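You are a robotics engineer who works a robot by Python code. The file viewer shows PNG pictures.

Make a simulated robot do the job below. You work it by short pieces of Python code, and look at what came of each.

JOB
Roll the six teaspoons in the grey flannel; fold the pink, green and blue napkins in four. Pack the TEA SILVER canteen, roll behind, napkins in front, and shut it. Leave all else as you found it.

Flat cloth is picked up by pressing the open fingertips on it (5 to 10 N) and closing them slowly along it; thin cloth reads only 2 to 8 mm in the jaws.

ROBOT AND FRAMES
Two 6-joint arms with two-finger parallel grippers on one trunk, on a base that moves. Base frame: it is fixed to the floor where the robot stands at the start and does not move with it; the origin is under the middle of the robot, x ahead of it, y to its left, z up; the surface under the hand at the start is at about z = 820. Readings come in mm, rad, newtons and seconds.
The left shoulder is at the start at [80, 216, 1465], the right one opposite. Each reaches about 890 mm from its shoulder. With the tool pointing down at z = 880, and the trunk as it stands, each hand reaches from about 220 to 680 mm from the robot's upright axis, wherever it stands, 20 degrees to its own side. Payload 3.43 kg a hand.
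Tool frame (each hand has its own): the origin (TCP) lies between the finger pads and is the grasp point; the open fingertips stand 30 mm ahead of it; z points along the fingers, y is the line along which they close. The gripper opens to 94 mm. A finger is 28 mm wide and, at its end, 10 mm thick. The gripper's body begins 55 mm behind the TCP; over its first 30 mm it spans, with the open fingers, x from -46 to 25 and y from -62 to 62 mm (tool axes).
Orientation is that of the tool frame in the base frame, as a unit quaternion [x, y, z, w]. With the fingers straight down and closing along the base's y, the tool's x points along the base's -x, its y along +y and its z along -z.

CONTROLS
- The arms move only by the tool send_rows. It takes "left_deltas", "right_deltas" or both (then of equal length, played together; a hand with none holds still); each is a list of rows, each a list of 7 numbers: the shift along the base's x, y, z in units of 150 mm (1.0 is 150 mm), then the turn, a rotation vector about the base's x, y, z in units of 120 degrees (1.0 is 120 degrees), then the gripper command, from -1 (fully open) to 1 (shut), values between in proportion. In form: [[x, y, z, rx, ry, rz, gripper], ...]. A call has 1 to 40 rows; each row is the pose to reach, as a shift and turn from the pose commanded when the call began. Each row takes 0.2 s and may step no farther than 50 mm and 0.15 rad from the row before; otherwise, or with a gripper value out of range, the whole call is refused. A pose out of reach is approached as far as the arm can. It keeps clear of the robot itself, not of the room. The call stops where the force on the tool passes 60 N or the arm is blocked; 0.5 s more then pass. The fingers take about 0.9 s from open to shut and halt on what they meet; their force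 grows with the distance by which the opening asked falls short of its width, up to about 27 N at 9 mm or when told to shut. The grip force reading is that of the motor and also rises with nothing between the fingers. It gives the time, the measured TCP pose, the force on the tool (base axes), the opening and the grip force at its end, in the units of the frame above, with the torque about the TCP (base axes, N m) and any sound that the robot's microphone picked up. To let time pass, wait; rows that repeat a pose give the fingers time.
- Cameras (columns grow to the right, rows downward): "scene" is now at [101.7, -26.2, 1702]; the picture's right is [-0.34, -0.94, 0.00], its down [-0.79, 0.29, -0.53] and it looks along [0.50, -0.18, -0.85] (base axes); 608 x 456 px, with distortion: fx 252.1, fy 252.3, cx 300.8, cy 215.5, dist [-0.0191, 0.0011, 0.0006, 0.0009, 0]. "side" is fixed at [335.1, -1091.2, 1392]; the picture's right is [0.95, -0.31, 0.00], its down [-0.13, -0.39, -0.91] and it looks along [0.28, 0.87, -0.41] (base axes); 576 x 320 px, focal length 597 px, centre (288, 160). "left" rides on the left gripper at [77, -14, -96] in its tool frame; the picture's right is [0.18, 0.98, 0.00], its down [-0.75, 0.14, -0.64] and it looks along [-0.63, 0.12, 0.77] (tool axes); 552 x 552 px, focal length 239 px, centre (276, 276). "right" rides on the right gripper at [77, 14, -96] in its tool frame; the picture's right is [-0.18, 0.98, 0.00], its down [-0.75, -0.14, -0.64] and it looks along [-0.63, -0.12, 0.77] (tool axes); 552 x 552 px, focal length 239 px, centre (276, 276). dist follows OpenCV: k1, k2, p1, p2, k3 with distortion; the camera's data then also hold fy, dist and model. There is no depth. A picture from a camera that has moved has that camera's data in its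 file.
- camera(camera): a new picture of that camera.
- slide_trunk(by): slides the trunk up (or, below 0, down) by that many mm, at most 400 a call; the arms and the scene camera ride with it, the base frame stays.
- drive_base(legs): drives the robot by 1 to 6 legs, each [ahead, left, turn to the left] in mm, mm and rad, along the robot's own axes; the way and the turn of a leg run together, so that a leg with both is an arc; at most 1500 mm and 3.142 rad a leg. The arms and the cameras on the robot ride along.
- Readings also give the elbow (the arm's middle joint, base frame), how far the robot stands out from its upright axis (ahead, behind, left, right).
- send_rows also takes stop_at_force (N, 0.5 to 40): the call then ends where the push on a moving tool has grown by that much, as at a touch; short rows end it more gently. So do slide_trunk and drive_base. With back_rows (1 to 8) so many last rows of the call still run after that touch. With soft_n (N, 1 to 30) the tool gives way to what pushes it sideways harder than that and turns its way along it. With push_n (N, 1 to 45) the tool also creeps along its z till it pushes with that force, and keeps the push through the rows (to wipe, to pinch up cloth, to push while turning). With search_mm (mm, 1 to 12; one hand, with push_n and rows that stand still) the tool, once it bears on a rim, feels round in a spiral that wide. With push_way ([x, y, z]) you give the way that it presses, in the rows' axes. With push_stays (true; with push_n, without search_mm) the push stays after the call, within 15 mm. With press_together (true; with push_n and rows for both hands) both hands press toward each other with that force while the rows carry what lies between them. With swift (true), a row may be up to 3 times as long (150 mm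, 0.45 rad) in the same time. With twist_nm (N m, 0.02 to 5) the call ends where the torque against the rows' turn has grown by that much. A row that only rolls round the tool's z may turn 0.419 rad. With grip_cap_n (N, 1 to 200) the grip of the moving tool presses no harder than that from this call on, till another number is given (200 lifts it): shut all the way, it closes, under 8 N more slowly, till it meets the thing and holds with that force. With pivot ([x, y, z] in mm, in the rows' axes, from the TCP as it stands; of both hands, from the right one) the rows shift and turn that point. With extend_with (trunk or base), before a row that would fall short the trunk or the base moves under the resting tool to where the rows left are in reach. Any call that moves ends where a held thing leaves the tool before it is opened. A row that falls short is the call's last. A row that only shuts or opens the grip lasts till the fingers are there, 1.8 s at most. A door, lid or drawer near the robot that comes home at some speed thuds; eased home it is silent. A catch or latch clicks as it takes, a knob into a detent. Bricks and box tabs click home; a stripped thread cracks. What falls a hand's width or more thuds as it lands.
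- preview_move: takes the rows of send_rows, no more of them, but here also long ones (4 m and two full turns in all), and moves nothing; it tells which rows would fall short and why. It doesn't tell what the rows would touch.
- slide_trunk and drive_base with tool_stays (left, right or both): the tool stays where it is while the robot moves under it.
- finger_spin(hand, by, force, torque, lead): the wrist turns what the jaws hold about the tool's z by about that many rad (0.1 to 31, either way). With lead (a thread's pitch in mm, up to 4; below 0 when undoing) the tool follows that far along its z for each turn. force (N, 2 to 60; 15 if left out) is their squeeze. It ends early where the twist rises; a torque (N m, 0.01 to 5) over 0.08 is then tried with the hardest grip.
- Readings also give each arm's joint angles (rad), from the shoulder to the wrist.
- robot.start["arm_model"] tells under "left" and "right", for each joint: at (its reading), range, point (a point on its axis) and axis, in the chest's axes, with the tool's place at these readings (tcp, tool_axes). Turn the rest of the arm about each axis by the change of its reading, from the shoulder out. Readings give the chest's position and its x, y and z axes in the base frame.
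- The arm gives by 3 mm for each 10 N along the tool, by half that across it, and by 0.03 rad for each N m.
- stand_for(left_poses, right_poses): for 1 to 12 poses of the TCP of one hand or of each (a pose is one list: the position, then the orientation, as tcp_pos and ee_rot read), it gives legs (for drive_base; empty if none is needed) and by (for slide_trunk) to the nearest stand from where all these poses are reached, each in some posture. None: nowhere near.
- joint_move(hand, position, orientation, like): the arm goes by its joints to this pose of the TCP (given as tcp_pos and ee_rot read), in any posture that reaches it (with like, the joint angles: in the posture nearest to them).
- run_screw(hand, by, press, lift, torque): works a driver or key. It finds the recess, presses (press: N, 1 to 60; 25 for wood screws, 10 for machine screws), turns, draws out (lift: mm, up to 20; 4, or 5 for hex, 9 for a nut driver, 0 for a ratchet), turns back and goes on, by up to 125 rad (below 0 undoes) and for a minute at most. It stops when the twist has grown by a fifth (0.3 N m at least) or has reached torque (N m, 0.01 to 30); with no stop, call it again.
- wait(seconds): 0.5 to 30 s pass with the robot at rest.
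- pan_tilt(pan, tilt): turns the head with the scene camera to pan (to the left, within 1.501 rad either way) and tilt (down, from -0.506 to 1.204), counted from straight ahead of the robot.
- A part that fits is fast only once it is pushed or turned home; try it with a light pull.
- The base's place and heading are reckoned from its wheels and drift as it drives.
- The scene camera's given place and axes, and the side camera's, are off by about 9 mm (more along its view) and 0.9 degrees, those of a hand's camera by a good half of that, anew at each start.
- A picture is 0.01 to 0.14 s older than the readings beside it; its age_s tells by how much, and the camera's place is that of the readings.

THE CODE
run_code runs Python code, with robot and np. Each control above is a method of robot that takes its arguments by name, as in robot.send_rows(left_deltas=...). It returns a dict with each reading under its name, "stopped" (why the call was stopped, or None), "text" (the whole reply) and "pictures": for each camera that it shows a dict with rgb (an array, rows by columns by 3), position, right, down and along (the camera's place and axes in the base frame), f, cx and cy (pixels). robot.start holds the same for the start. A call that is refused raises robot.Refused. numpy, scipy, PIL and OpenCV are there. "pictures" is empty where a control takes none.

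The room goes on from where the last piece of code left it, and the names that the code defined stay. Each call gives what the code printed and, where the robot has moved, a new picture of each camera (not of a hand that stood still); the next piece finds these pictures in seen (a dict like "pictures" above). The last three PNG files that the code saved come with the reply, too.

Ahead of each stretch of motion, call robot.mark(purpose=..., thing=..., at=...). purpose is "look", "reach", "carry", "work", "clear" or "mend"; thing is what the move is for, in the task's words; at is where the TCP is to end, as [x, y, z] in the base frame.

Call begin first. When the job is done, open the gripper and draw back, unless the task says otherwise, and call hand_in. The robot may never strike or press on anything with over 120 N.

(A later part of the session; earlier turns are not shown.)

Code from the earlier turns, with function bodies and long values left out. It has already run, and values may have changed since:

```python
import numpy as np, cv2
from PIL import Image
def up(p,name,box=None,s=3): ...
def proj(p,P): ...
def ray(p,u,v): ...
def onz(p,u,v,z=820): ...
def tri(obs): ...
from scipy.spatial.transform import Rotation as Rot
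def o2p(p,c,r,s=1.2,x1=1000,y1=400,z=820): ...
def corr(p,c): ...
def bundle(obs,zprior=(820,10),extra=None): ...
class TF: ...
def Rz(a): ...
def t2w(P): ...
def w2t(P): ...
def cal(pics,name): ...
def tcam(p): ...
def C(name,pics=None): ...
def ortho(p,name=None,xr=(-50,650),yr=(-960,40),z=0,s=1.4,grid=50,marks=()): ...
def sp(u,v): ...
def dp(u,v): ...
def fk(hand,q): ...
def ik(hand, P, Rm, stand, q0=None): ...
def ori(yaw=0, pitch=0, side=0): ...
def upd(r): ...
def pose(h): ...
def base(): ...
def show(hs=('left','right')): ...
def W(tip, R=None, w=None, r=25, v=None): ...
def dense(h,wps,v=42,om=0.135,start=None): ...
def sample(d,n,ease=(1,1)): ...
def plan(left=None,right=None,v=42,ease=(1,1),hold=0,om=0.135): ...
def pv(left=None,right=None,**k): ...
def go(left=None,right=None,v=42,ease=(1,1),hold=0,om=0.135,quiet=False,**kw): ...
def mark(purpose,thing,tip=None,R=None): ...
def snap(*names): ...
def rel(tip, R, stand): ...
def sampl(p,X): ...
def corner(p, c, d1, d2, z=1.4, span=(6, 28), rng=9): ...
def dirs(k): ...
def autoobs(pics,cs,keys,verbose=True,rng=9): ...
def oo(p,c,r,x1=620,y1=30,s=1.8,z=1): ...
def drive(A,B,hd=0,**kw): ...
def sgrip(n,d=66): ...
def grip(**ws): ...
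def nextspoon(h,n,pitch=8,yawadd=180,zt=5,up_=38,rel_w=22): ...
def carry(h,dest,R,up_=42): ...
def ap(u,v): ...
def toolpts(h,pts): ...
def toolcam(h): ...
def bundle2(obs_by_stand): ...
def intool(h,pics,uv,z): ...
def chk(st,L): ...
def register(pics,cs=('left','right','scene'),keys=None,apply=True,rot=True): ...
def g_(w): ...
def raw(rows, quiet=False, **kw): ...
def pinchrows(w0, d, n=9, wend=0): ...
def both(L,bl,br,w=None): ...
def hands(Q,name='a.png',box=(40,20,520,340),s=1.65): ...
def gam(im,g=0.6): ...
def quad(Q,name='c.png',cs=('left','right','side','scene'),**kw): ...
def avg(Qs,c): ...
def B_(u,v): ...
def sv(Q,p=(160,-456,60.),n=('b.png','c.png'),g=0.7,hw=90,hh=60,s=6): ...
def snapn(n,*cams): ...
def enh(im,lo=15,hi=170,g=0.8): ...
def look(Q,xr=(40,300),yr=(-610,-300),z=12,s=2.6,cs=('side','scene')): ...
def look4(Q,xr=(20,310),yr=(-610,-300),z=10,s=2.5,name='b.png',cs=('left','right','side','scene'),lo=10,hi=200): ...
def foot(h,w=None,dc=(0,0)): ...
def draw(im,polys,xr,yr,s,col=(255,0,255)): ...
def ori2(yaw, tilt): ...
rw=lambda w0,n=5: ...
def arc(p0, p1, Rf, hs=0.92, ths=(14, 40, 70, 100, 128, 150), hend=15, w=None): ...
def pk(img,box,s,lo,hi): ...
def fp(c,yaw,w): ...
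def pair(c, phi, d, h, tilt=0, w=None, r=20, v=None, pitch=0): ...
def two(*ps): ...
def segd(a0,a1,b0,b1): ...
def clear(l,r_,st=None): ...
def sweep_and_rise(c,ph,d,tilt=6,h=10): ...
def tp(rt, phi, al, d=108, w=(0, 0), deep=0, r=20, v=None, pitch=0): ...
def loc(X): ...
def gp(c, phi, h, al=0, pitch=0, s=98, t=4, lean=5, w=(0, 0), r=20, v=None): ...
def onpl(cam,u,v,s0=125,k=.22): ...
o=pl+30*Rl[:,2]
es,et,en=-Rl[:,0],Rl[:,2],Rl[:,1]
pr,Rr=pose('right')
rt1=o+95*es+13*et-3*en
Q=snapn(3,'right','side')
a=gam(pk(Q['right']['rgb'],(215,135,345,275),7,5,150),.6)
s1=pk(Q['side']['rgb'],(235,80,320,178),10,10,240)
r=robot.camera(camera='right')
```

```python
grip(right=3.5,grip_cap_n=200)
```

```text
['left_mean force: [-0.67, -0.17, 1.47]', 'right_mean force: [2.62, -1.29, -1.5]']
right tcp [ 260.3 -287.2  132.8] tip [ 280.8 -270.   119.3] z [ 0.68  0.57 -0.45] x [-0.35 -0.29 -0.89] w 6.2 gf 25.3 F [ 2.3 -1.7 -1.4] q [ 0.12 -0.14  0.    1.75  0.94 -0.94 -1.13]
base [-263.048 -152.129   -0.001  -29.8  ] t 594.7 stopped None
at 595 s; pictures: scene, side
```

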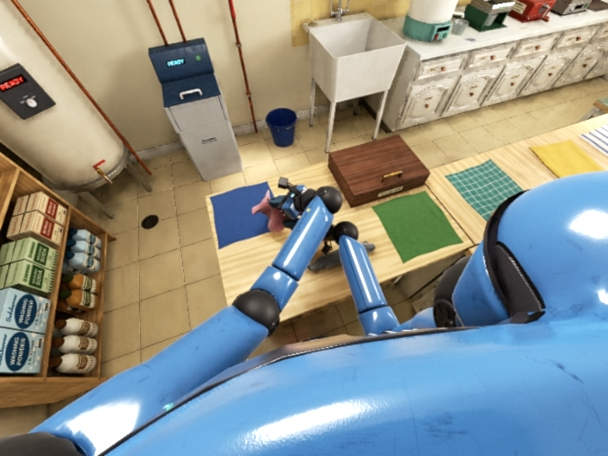

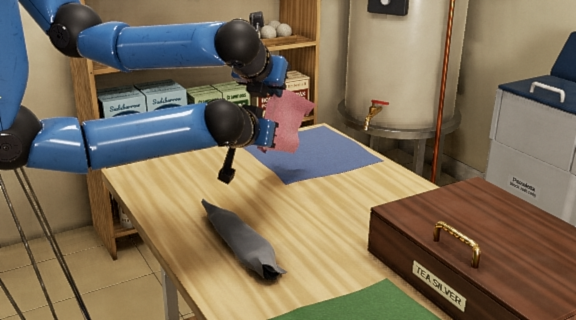

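```python
def relpose(slack=1.):
    pl,Rl=pose('left');pr,Rr=pose('right');tl=pl+30*Rl[:,2];tr=pr+30*Rr[:,2]
    d=Rl.T@(tr-tl);d=d*(1-slack/np.linalg.norm(d));return d,Rl.T@Rr
def rp(REL,c,phi,h,al=0,pitch=0,w=(0,0),r=20,v=None):
    P=Rz(-np.radians(phi))@Rot.from_rotvec([0,-np.radians(pitch),0]).as_matrix()@Rot.from_rotvec([np.radians(al),0,0]).as_matrix()
    Rl=P@ori(-90);d=Rl@REL[0];m=np.array([*c,h],float)
    return W(m-d/2,Rl,w[0],r=r,v=v),W(m+d/2,Rl@REL[1],w[1],r=r,v=v)
REL=relpose(1.5);print(REL[0])
m0=(o+rt1)/2;c1=np.array([355,-338.])
ps=[rp(REL,m0[:2]+(c1-m0[:2])*k,50*(1-k),m0[2]+(130-m0[2])*k,al=54+(-6-54)*k,pitch=18*k,w=(0,3.5)) for k in (.2,.4,.6,.8,1)]
print([clear(*p)[0] for p in ps]);L,R=two(*ps);r=pv(L,R,v=16,om=.1)
assert 'every row' in r['text']
mark('carry','pink napkin',R[-1]['tip'],R[-1]['R'])
go(L,R,v=16,om=.1)
Q=snapn(4,'left','right','side','scene')
hands(Q,'a.png',box=(150,100,400,340),s=3.4)
s1=pk(Q['side']['rgb'],(285,130,360,210),12,10,220)
s2=pk(Q['scene']['rgb'],(275,180,335,235),14,10,220)
Image.fromarray(np.hstack([s1,np.vstack([s2,np.zeros((s1.shape[0]-s2.shape[0],s2.shape[1],3),np.uint8)])])).save('b.png')
```

```text
[-93.138  -3.474  12.571]
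[110, 110, 110, 110, 110]
15 rows: every row is in reach
["left joints allow a turn about the tool's z of: [1.92, -2.443]", "right joints allow a turn about the tool's z of: [4.538, -1.222]"]
left tcp [ 347.6 -287.7  159.9] tip [ 356.7 -290.8  131.5] z [ 0.3  -0.11 -0.95] x [ 0.03  0.99 -0.1 ] w 3.1 gf 26.5 F [-0.2 -1.5  0. ] q [-0.61  0.65  0.    1.05 -0.09 -1.39 -0.97]
right tcp [ 344.9 -386.5  156.5] tip [ 353.9 -385.   127.9] z [ 0.3   0.05 -0.95] x [ 0.02 -1.   -0.05] w 6.2 gf 25.5 F [ 0.8 -0.5 -0.2] q [ 0.06  0.33  0.    1.57  0.07 -1.6  -1.63]
base [-263.048 -152.129   -0.002  -29.8  ] t 598.2 stopped None
at 603 s; pictures: scene, right, left, side, a.png, b.png
```

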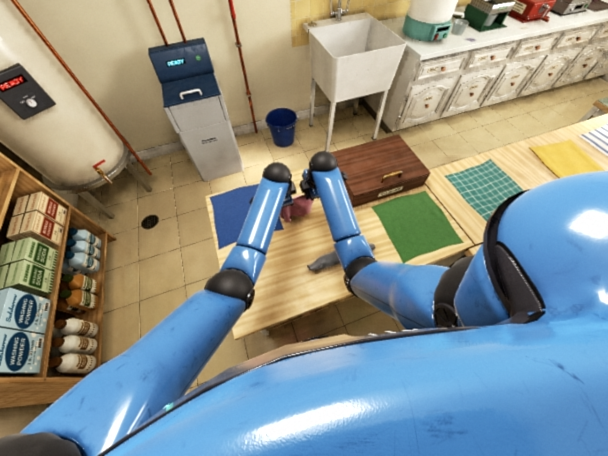

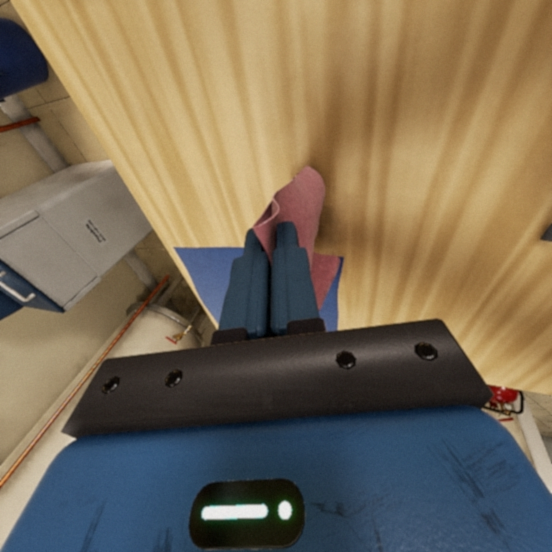

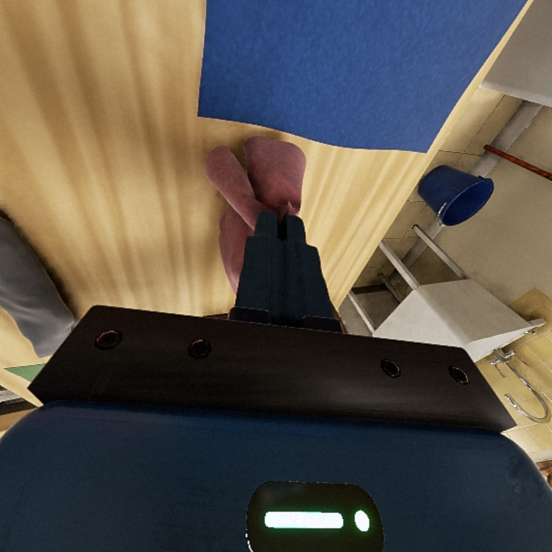

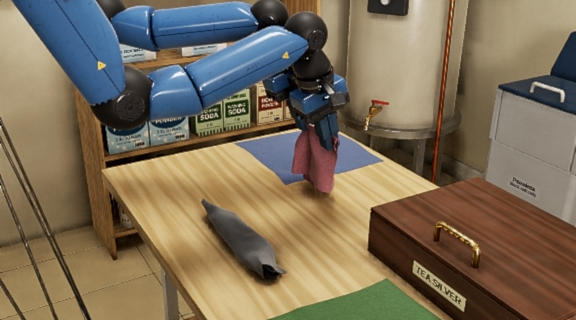

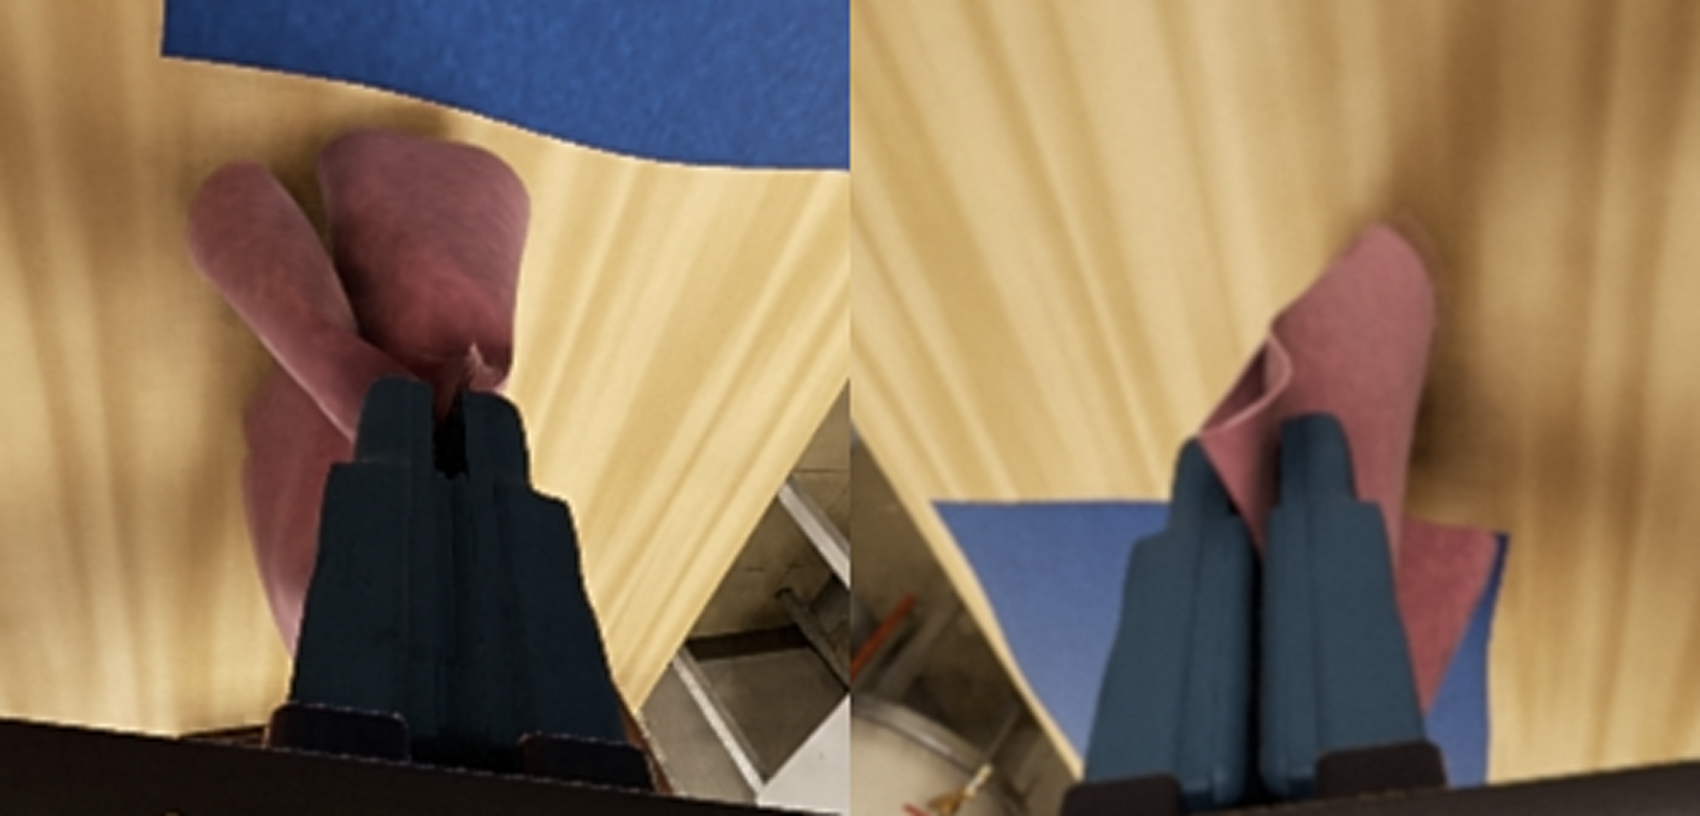

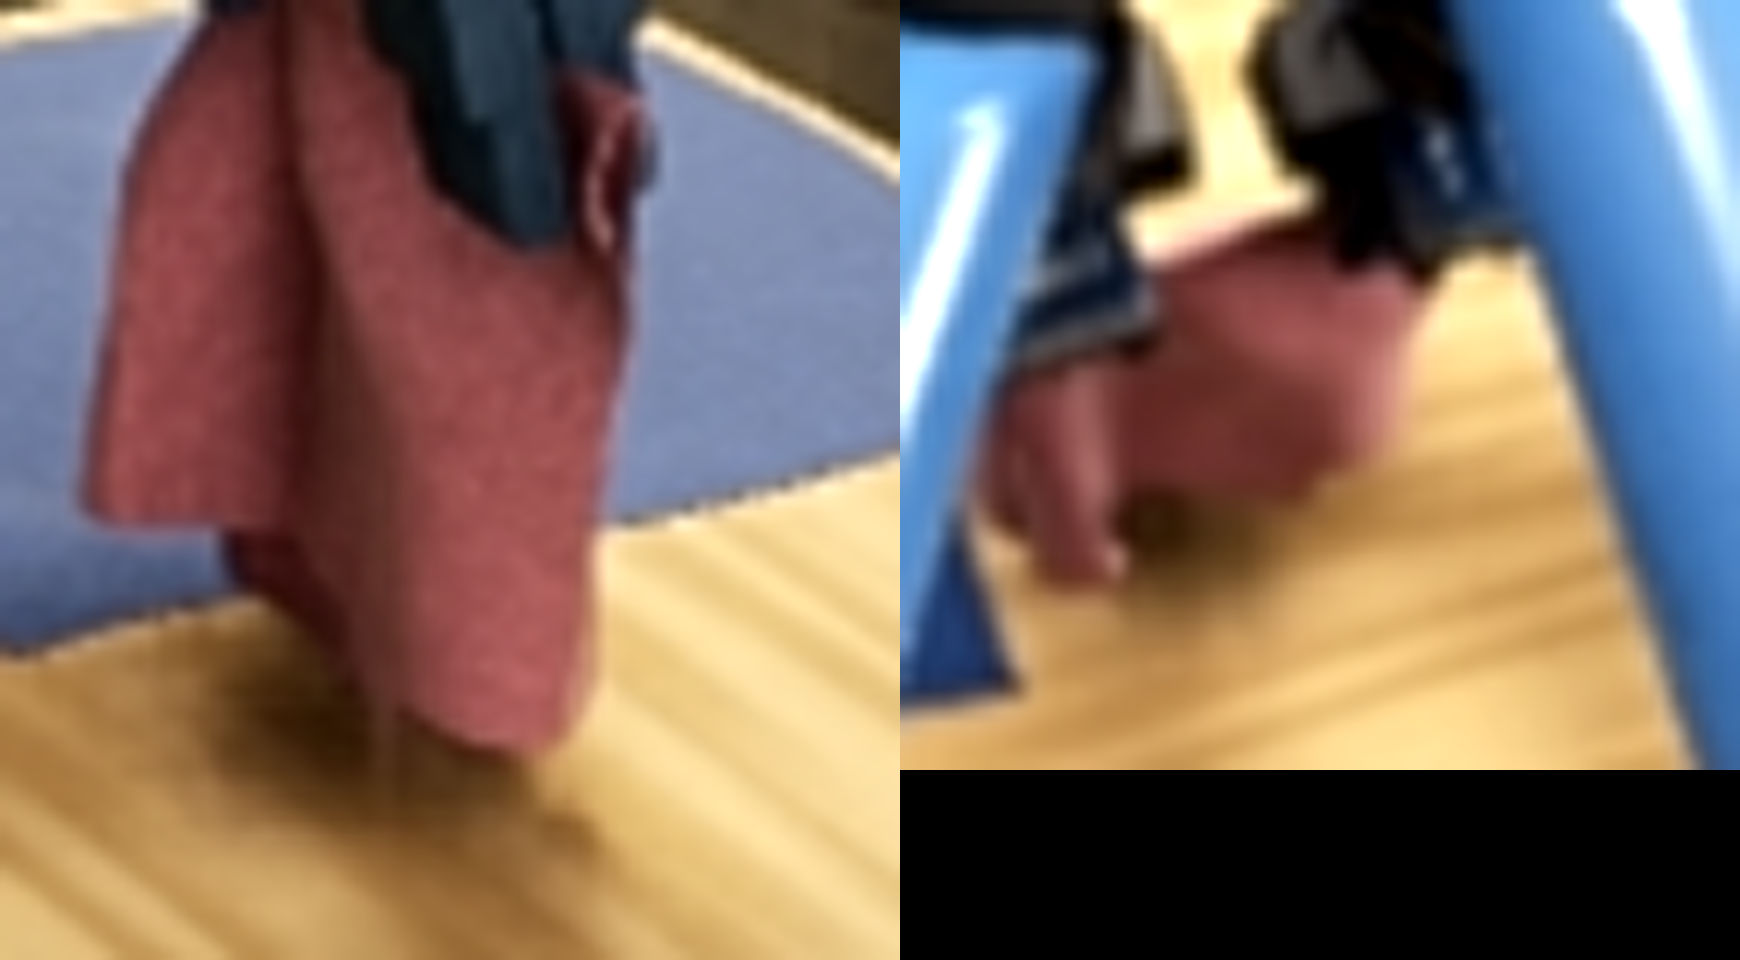

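```python
Q=snapn(4,'left','right','side','scene')
hands(Q,'a.png',box=(150,100,400,340),s=3.4)
s1=pk(Q['side']['rgb'],(285,130,360,210),12,10,220)
s2=pk(Q['scene']['rgb'],(275,180,335,235),14,10,220)
Image.fromarray(np.hstack([s1,np.vstack([s2,np.zeros((s1.shape[0]-s2.shape[0],s2.shape[1],3),np.uint8)])])).save('b.png')
```

```text
at 604 s; pictures: a.png, b.png
```

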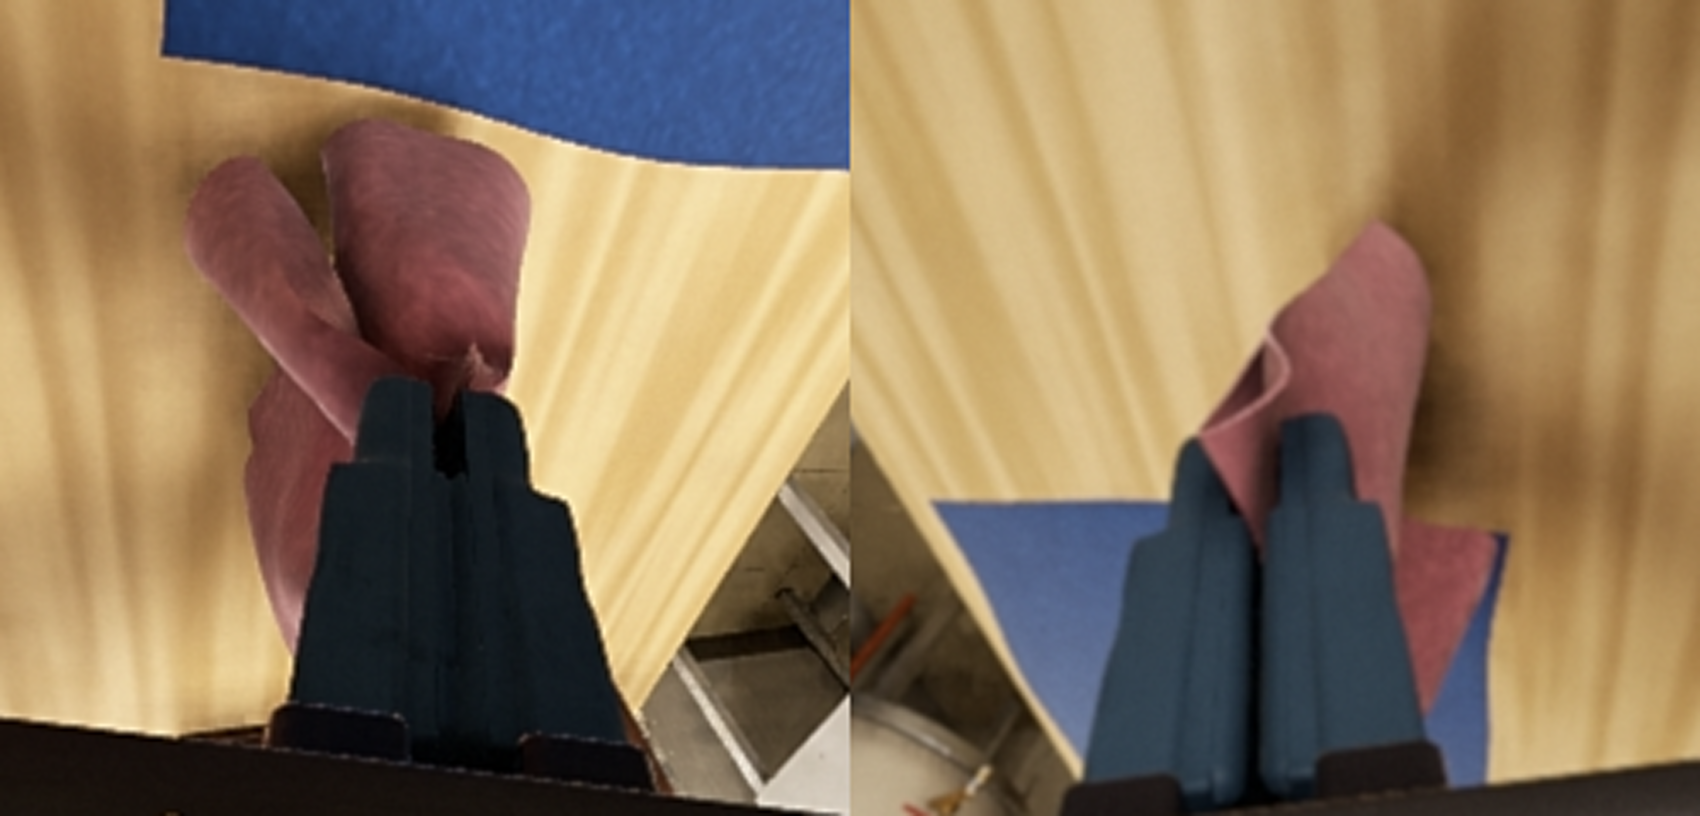

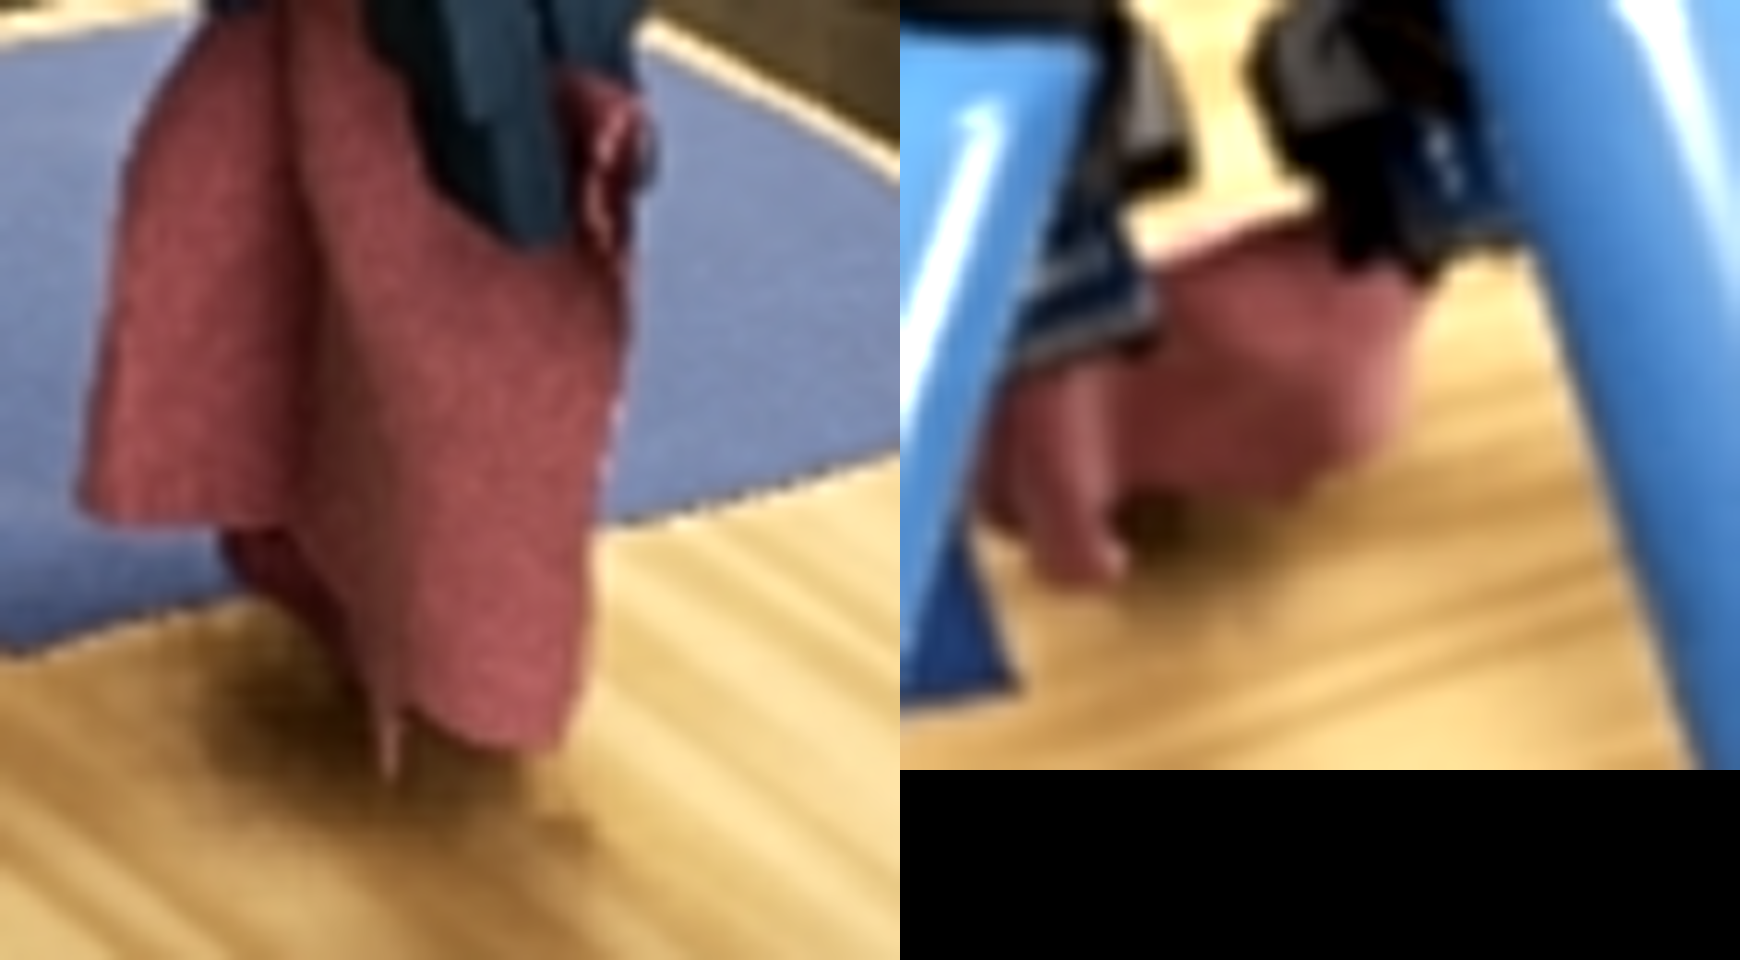

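```python
ps=[rp(REL,(330,-338),0,112,al=-6,pitch=18,w=(0,3.5),r=10),rp(REL,(262,-338),0,45,al=-6,pitch=21,w=(0,3.5),r=15),rp(REL,(224,-338),0,14,al=-6,pitch=23,w=(0,3.5))]
L,R=two(*ps);r=pv(L,R,v=14)
assert 'every row' in r['text']
mark('carry','pink napkin',R[-1]['tip'],R[-1]['R'])
go(L,R,v=14)
Q=snapn(2,'left','right','side','scene')
hands(Q,'a.png',box=(60,80,500,360),s=2)
up(Q['side'],'b.png',(220,140,370,240),8)
```

```text
15 rows: every row is in reach
["left joints allow a turn about the tool's z of: [2.269, -2.443]", "right joints allow a turn about the tool's z of: [4.538, -1.222]"]
left tcp [ 213.2 -287.9   43.8] tip [ 224.7 -291.1   16.3] z [ 0.39 -0.1  -0.92] x [ 0.04  0.99 -0.1 ] w 3.1 gf 26.9 F [-0.1 -0.1  0.6] q [-0.81  0.29  0.    1.25 -0.22 -1.19 -0.74]
right tcp [ 210.8 -387.    39.9] tip [ 222.6 -385.3   12.4] z [ 0.39  0.06 -0.92] x [ 0.01 -1.   -0.05] w 6.2 gf 24.8 F [ 1.5 -1.7 -0.7] q [ 0.09 -0.12  0.    1.74  0.1  -1.22 -1.69]
base [-263.048 -152.129   -0.001  -29.8  ] t 607.3 stopped None
at 607 s; pictures: scene, right, left, side, a.png, b.png
```

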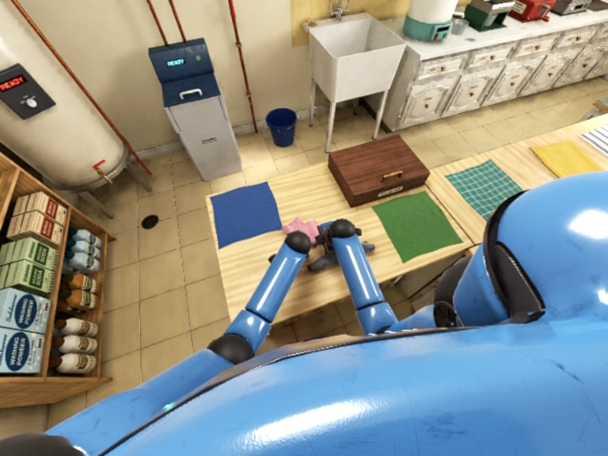

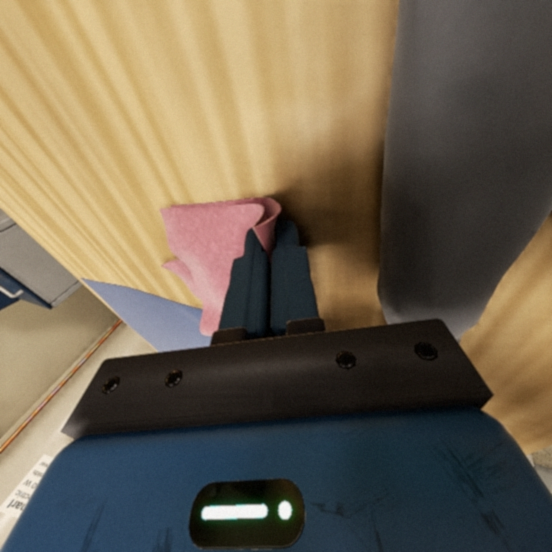

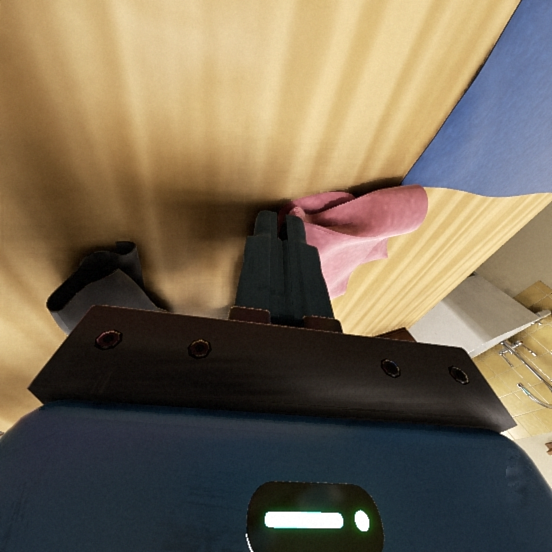

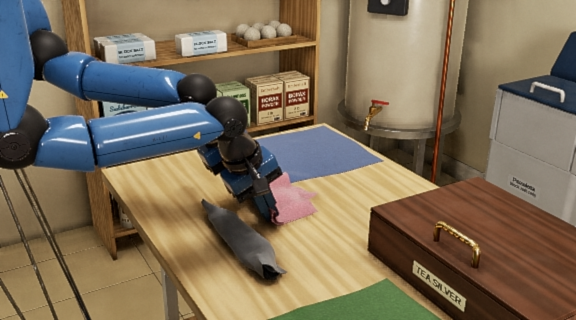

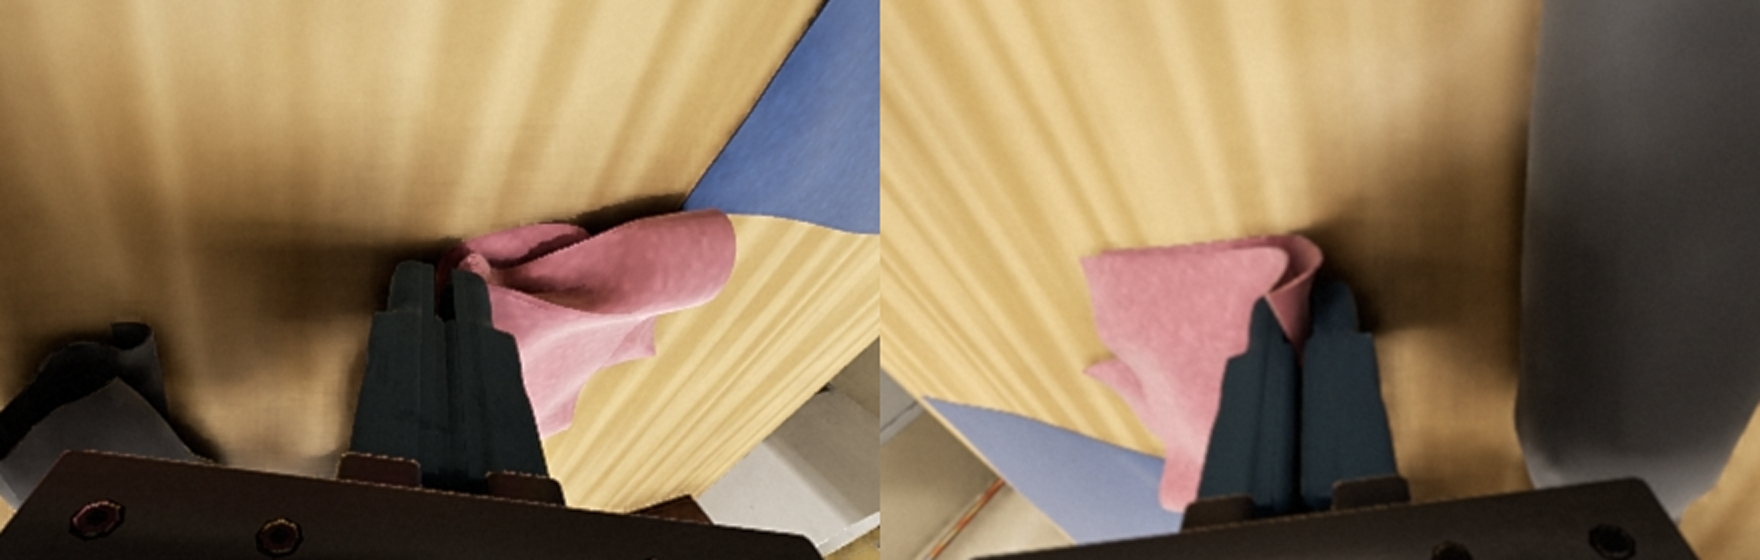

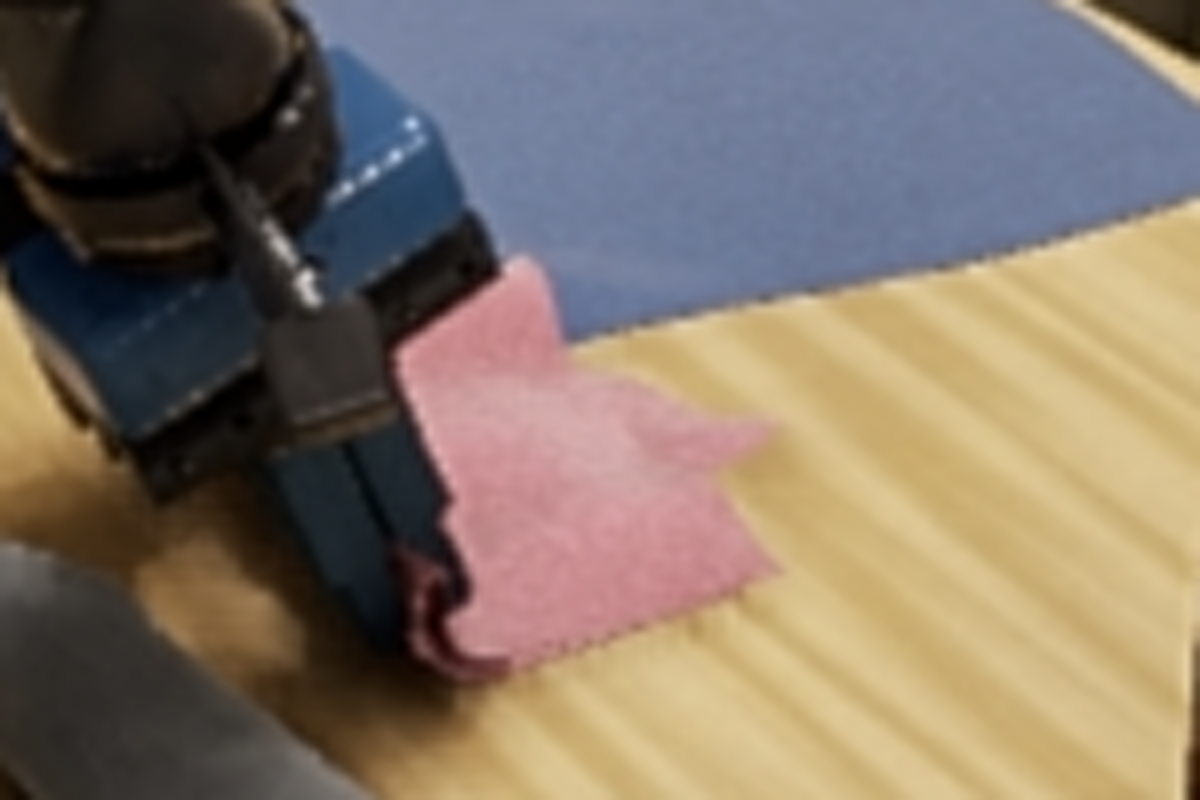

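```python
Q=snapn(6,'left','right','side','scene')
look4(Q,xr=(190,380),yr=(-440,-230),z=5,s=3.8,name='b.png',lo=20,hi=235)
cs,cr,cl,cc=[C(c,Q) for c in ('side','right','left','scene')]
print('outer',tri([(cs,220+782/8,140+572/8),(cr,60+(1080-880)/2,80+257/2),(cl,60+570/2,80+428/2)]))
print('inner',tri([(cs,220+778/8,140+428/8),(cr,60+(1083-880)/2,80+372/2),(cl,60+655/2,80+355/2)]))
Image.fromarray(np.hstack([gam(pk(Q['left']['rgb'],(275,160,440,310),5,10,230),.9),gam(pk(Q['right']['rgb'],(145,185,310,335),5,15,210),.9)])).save('a.png')
```

```text
outer (array([ 328.78 , -393.969,   -0.789]), [array([ 2.5, -0.6]), array([-1. ,  6.7]), array([-6.8, -1.4])])
inner (array([ 357.93 , -339.57 ,    5.894]), [array([ 0.4, -0.2]), array([0.6, 0.4]), array([-0.6,  0. ])])
at 607 s; pictures: b.png, a.png
```

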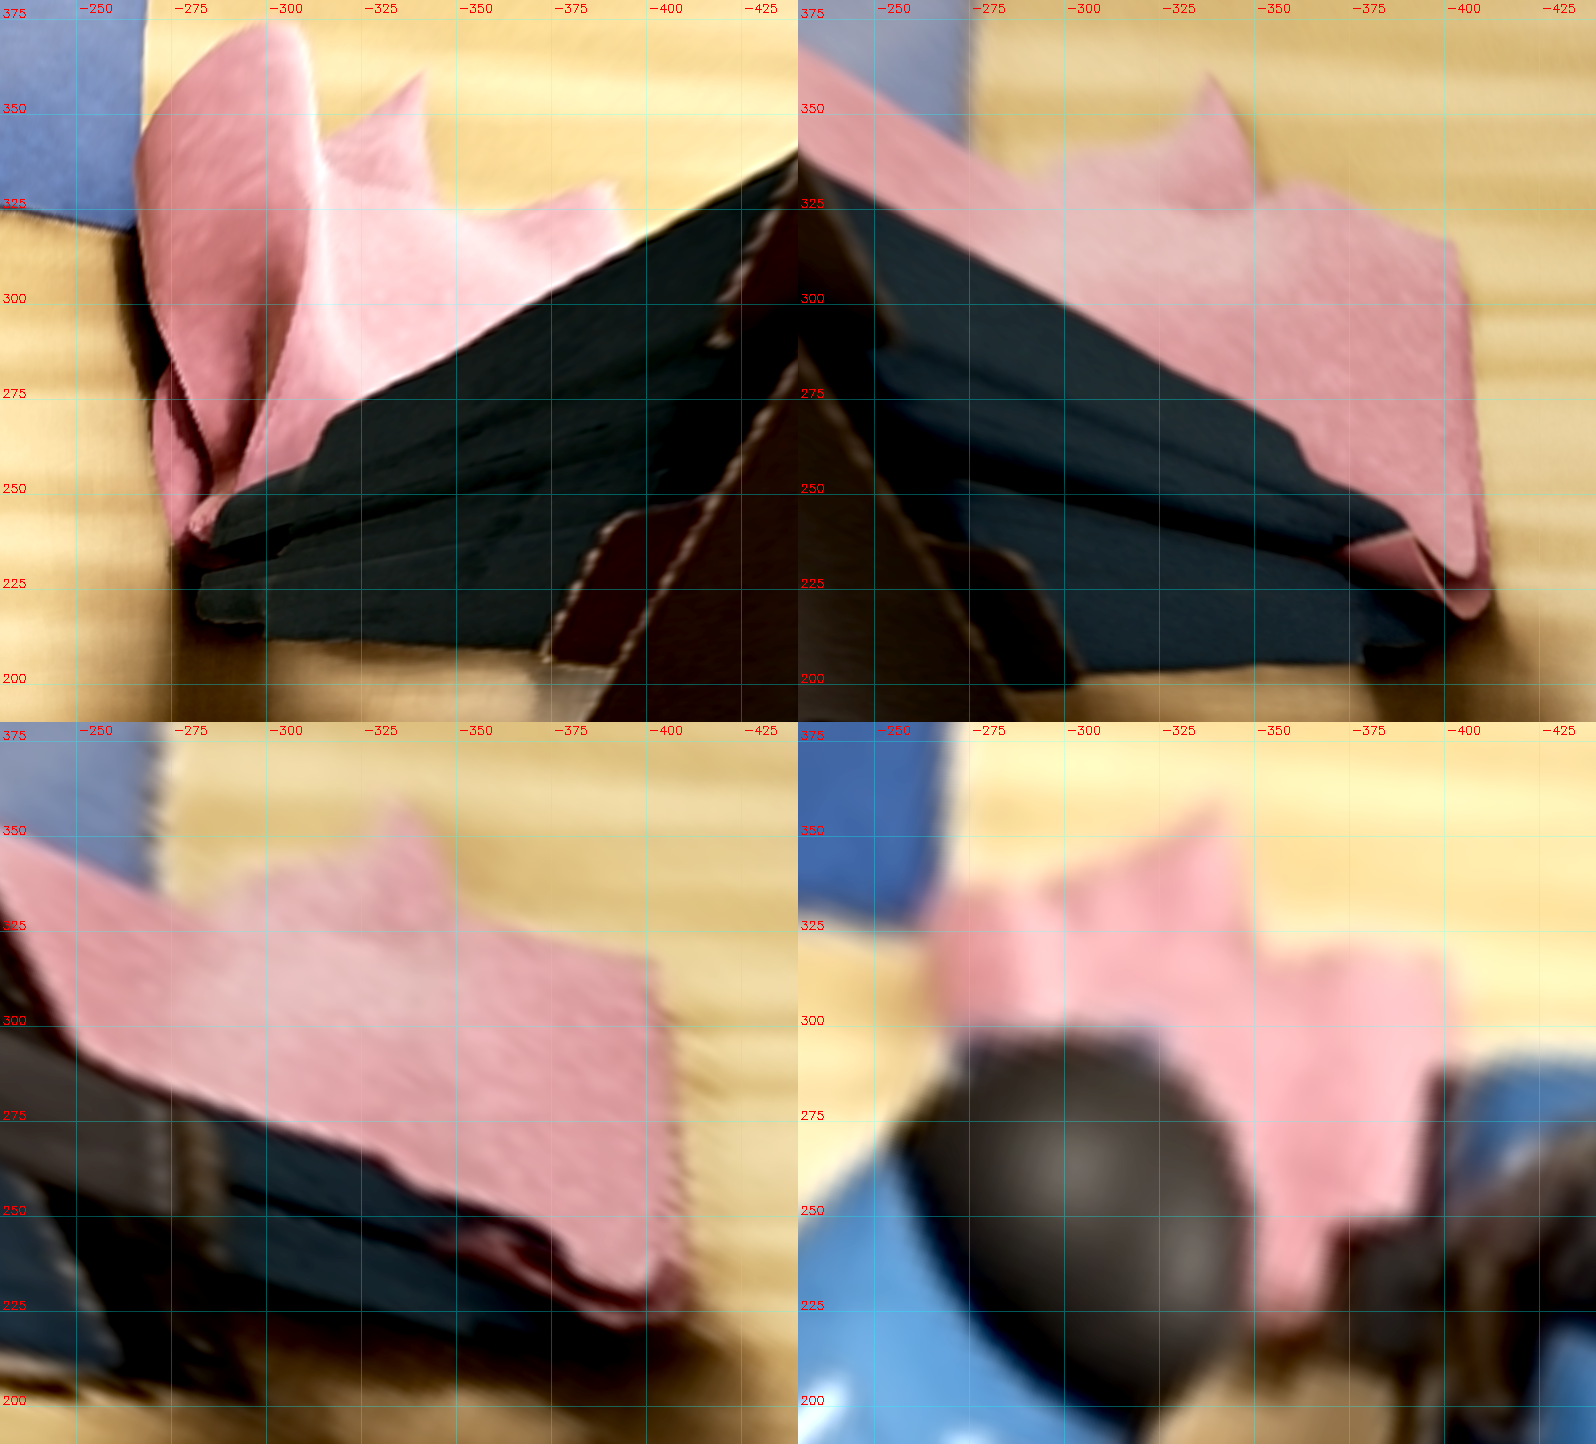

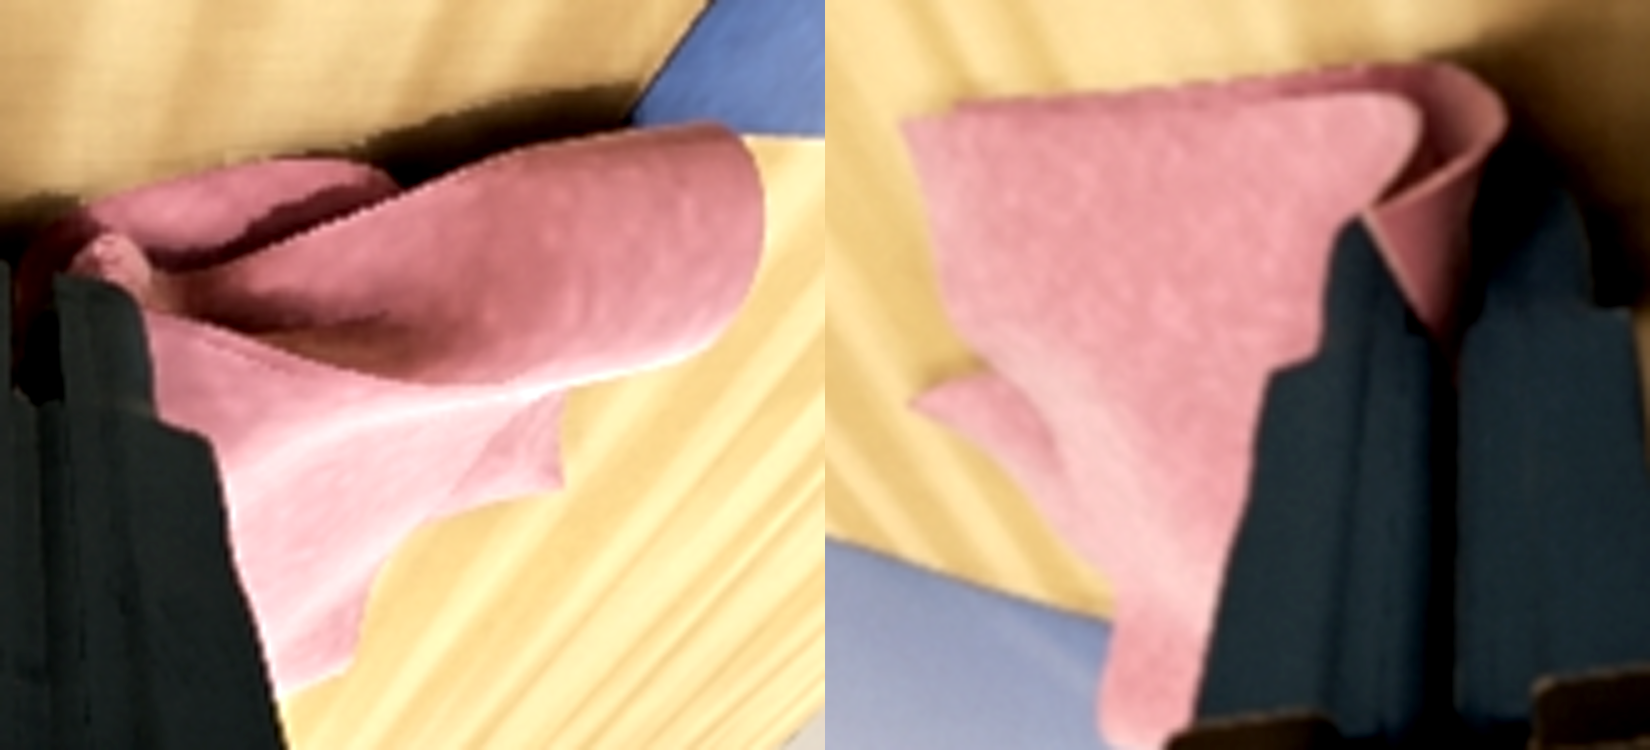

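```python
def oz(az,pitch,yaw=0): return Rz(np.radians(az))@ori(yaw,pitch)
st=base()
for tip in ((250,-270,330),(200,-250,330),(150,-230,330)):
    for az,p in ((70,55),(85,55),(85,70),(95,60)):
        e,q,el=ik('right',np.array(tip)-30*oz(az,p)[:,2],oz(az,p),st);print('R',tip,az,p,round(e),q.round(2))
for tip in ((250,-215,215),(200,-195,215),(150,-175,215)):
    for az,p in ((-90,85),(-75,85),(-105,75)):
        R_=oz(az,p,180);e,q,el=ik('left',np.array(tip)-30*R_[:,2],R_,st);print('L',tip,az,p,round(e),q.round(2),R_[:,0].round(2))
```

```text
R (250, -270, 330) 70 55 0 [ 0.22  0.24  0.    2.1   1.03 -1.9  -0.85]
R (250, -270, 330) 85 55 7 [ 0.22  0.34  0.    1.93  1.15 -2.01 -1.02]
R (250, -270, 330) 85 70 0 [ 0.29  0.3   0.    1.82  1.36 -1.91 -1.1 ]
R (250, -270, 330) 95 60 20 [ 0.23  0.37  0.    1.79  1.27 -2.01 -1.15]
R (200, -250, 330) 70 55 0 [ 0.19  0.12  0.    2.27  1.03 -1.91 -0.8 ]
R (200, -250, 330) 85 55 9 [ 0.2   0.21  0.    2.11  1.16 -2.01 -0.95]
R (200, -250, 330) 85 70 0 [ 0.27  0.16  0.    2.01  1.37 -1.91 -1.04]
R (200, -250, 330) 95 60 21 [ 0.21  0.24  0.    1.98  1.29 -2.01 -1.07]
R (150, -230, 330) 70 55 0 [ 0.16 -0.01  0.    2.43  1.02 -1.9  -0.76]
R (150, -230, 330) 85 55 9 [ 0.17  0.09  0.    2.28  1.17 -2.01 -0.9 ]
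R (150, -230, 330) 85 70 0 [ 0.25  0.03  0.    2.18  1.38 -1.91 -1.  ]
R (150, -230, 330) 95 60 19 [ 0.18  0.12  0.    2.16  1.3  -2.01 -1.01]
L (250, -215, 215) -90 85 0 [-0.1   0.23  0.    1.36  1.48 -1.47  1.59] [-0.   -0.09  1.  ]
L (250, -215, 215) -75 85 0 [-0.14  0.06  0.    1.57  1.45 -1.18  1.67] [ 0.02 -0.08  1.  ]
L (250, -215, 215) -105 75 0 [-0.12  0.4   0.    1.22  1.31 -1.72  1.59] [-0.07 -0.25  0.97]
L (200, -195, 215) -90 85 0 [-0.06  0.08  0.    1.55  1.48 -1.51  1.63] [-0.   -0.09  1.  ]
L (200, -195, 215) -75 85 0 [-0.1  -0.09  0.    1.73  1.45 -1.22  1.68] [ 0.02 -0.08  1.  ]
L (200, -195, 215) -105 75 0 [-0.09  0.25  0.    1.46  1.33 -1.77  1.65] [-0.07 -0.25  0.97]
L (150, -175, 215) -90 85 0 [-0.01 -0.06  0.    1.71  1.48 -1.56  1.64] [-0.   -0.09  1.  ]
L (150, -175, 215) -75 85 0 [-0.04 -0.23  0.    1.86  1.46 -1.27  1.66] [ 0.02 -0.08  1.  ]
L (150, -175, 215) -105 75 0 [-0.05  0.1   0.    1.65  1.34 -1.82  1.69] [-0.07 -0.25  0.97]
at 607 s; pictures: none, as the robot has not moved
```

```python
pl,Rl=pose('left');tl=pl+30*Rl[:,2];pr,Rr=pose('right');tr=pr+30*Rr[:,2]
Lw=W((215,-110,215),oz(-72,84,0),76)
Rw=W((235,-275,335),ori(-68,42),3.5)
print(clear(Lw,Rw))
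L1=[W(tl-.3*Rl[:,2],Rl,26,r=0,v=.15),W(tl-45*Rl[:,2]+[0,8,0],Rl,34,r=15,v=14),W((205,-225,105),ori(-90,20,-18),50)]
pv(L1,None,v=30)
mark('mend','pink napkin',Lw['tip'],Lw['R'])
go(L1,None,v=30,ease=(1,0))
L2=[W((205,-160,170),oz(-45,55,-45),70,r=30),Lw]
R2=[W((240,-378,110),ori(80,25),3.5,r=30),W((240,-330,250),ori(10,35),3.5,r=40),Rw]
r=pv(L2,R2,v=26,om=.14)
assert 'every row' in r['text']
mark('mend','pink napkin',Rw['tip'],Rw['R'])
go(L2,R2,v=26,om=.14)
Q=snapn(1,'left','right','side','scene')
hands(Q,'a.png',box=(0,0,552,400),s=1.6)
up(Q['side'],'b.png',(170,0,380,240),4)
```

```text
(319, (0, array([ 1.73, -1.42, -1.47])), (0, array([ 2.47, -1.88,  1.37])))
10 rows: every row is in reach
["left joints allow a turn about the tool's z of: [2.094, -3.84]"]
left tcp [ 194.4 -216.3  132.6] tip [ 204.9 -224.9  105.8] z [ 0.35 -0.29 -0.89] x [ 0.    0.95 -0.3 ] w 50.2 gf 0.1 F [ 0.1 -0.   0.2] q [-0.63  0.06  0.    1.81  0.03 -1.41 -0.88]
base [-263.124 -152.01    -0.002  -29.8  ] t 614.4 stopped None
24 rows: every row is in reach
["left joints allow a turn about the tool's z of: [1.396, -4.363]", "right joints allow a turn about the tool's z of: [1.571, -4.363]"]
left tcp [205.8 -81.6 217.5] tip [ 215.  -110.   214.3] z [ 0.31 -0.95 -0.11] x [-0.04  0.1  -0.99] w 76.2 gf 0.0 F [-0.6  0.7  0.8] q [ 0.16 -0.09  0.    1.74  1.45 -1.42 -1.47]
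right tcp [ 215.4 -275.1  357.5] tip [ 235.5 -275.1  335.3] z [ 0.67  0.   -0.74] x [-0.28  0.93 -0.25] w 6.2 gf 25.6 F [ 0.7 -1.1 -2.1] q [-0.35  0.11  0.    2.48 -0.24 -1.87  1.38]
base [-263.048 -152.129   -0.002  -29.8  ] t 619.7 stopped None
at 621 s; pictures: scene, right, left, side, a.png, b.png
```

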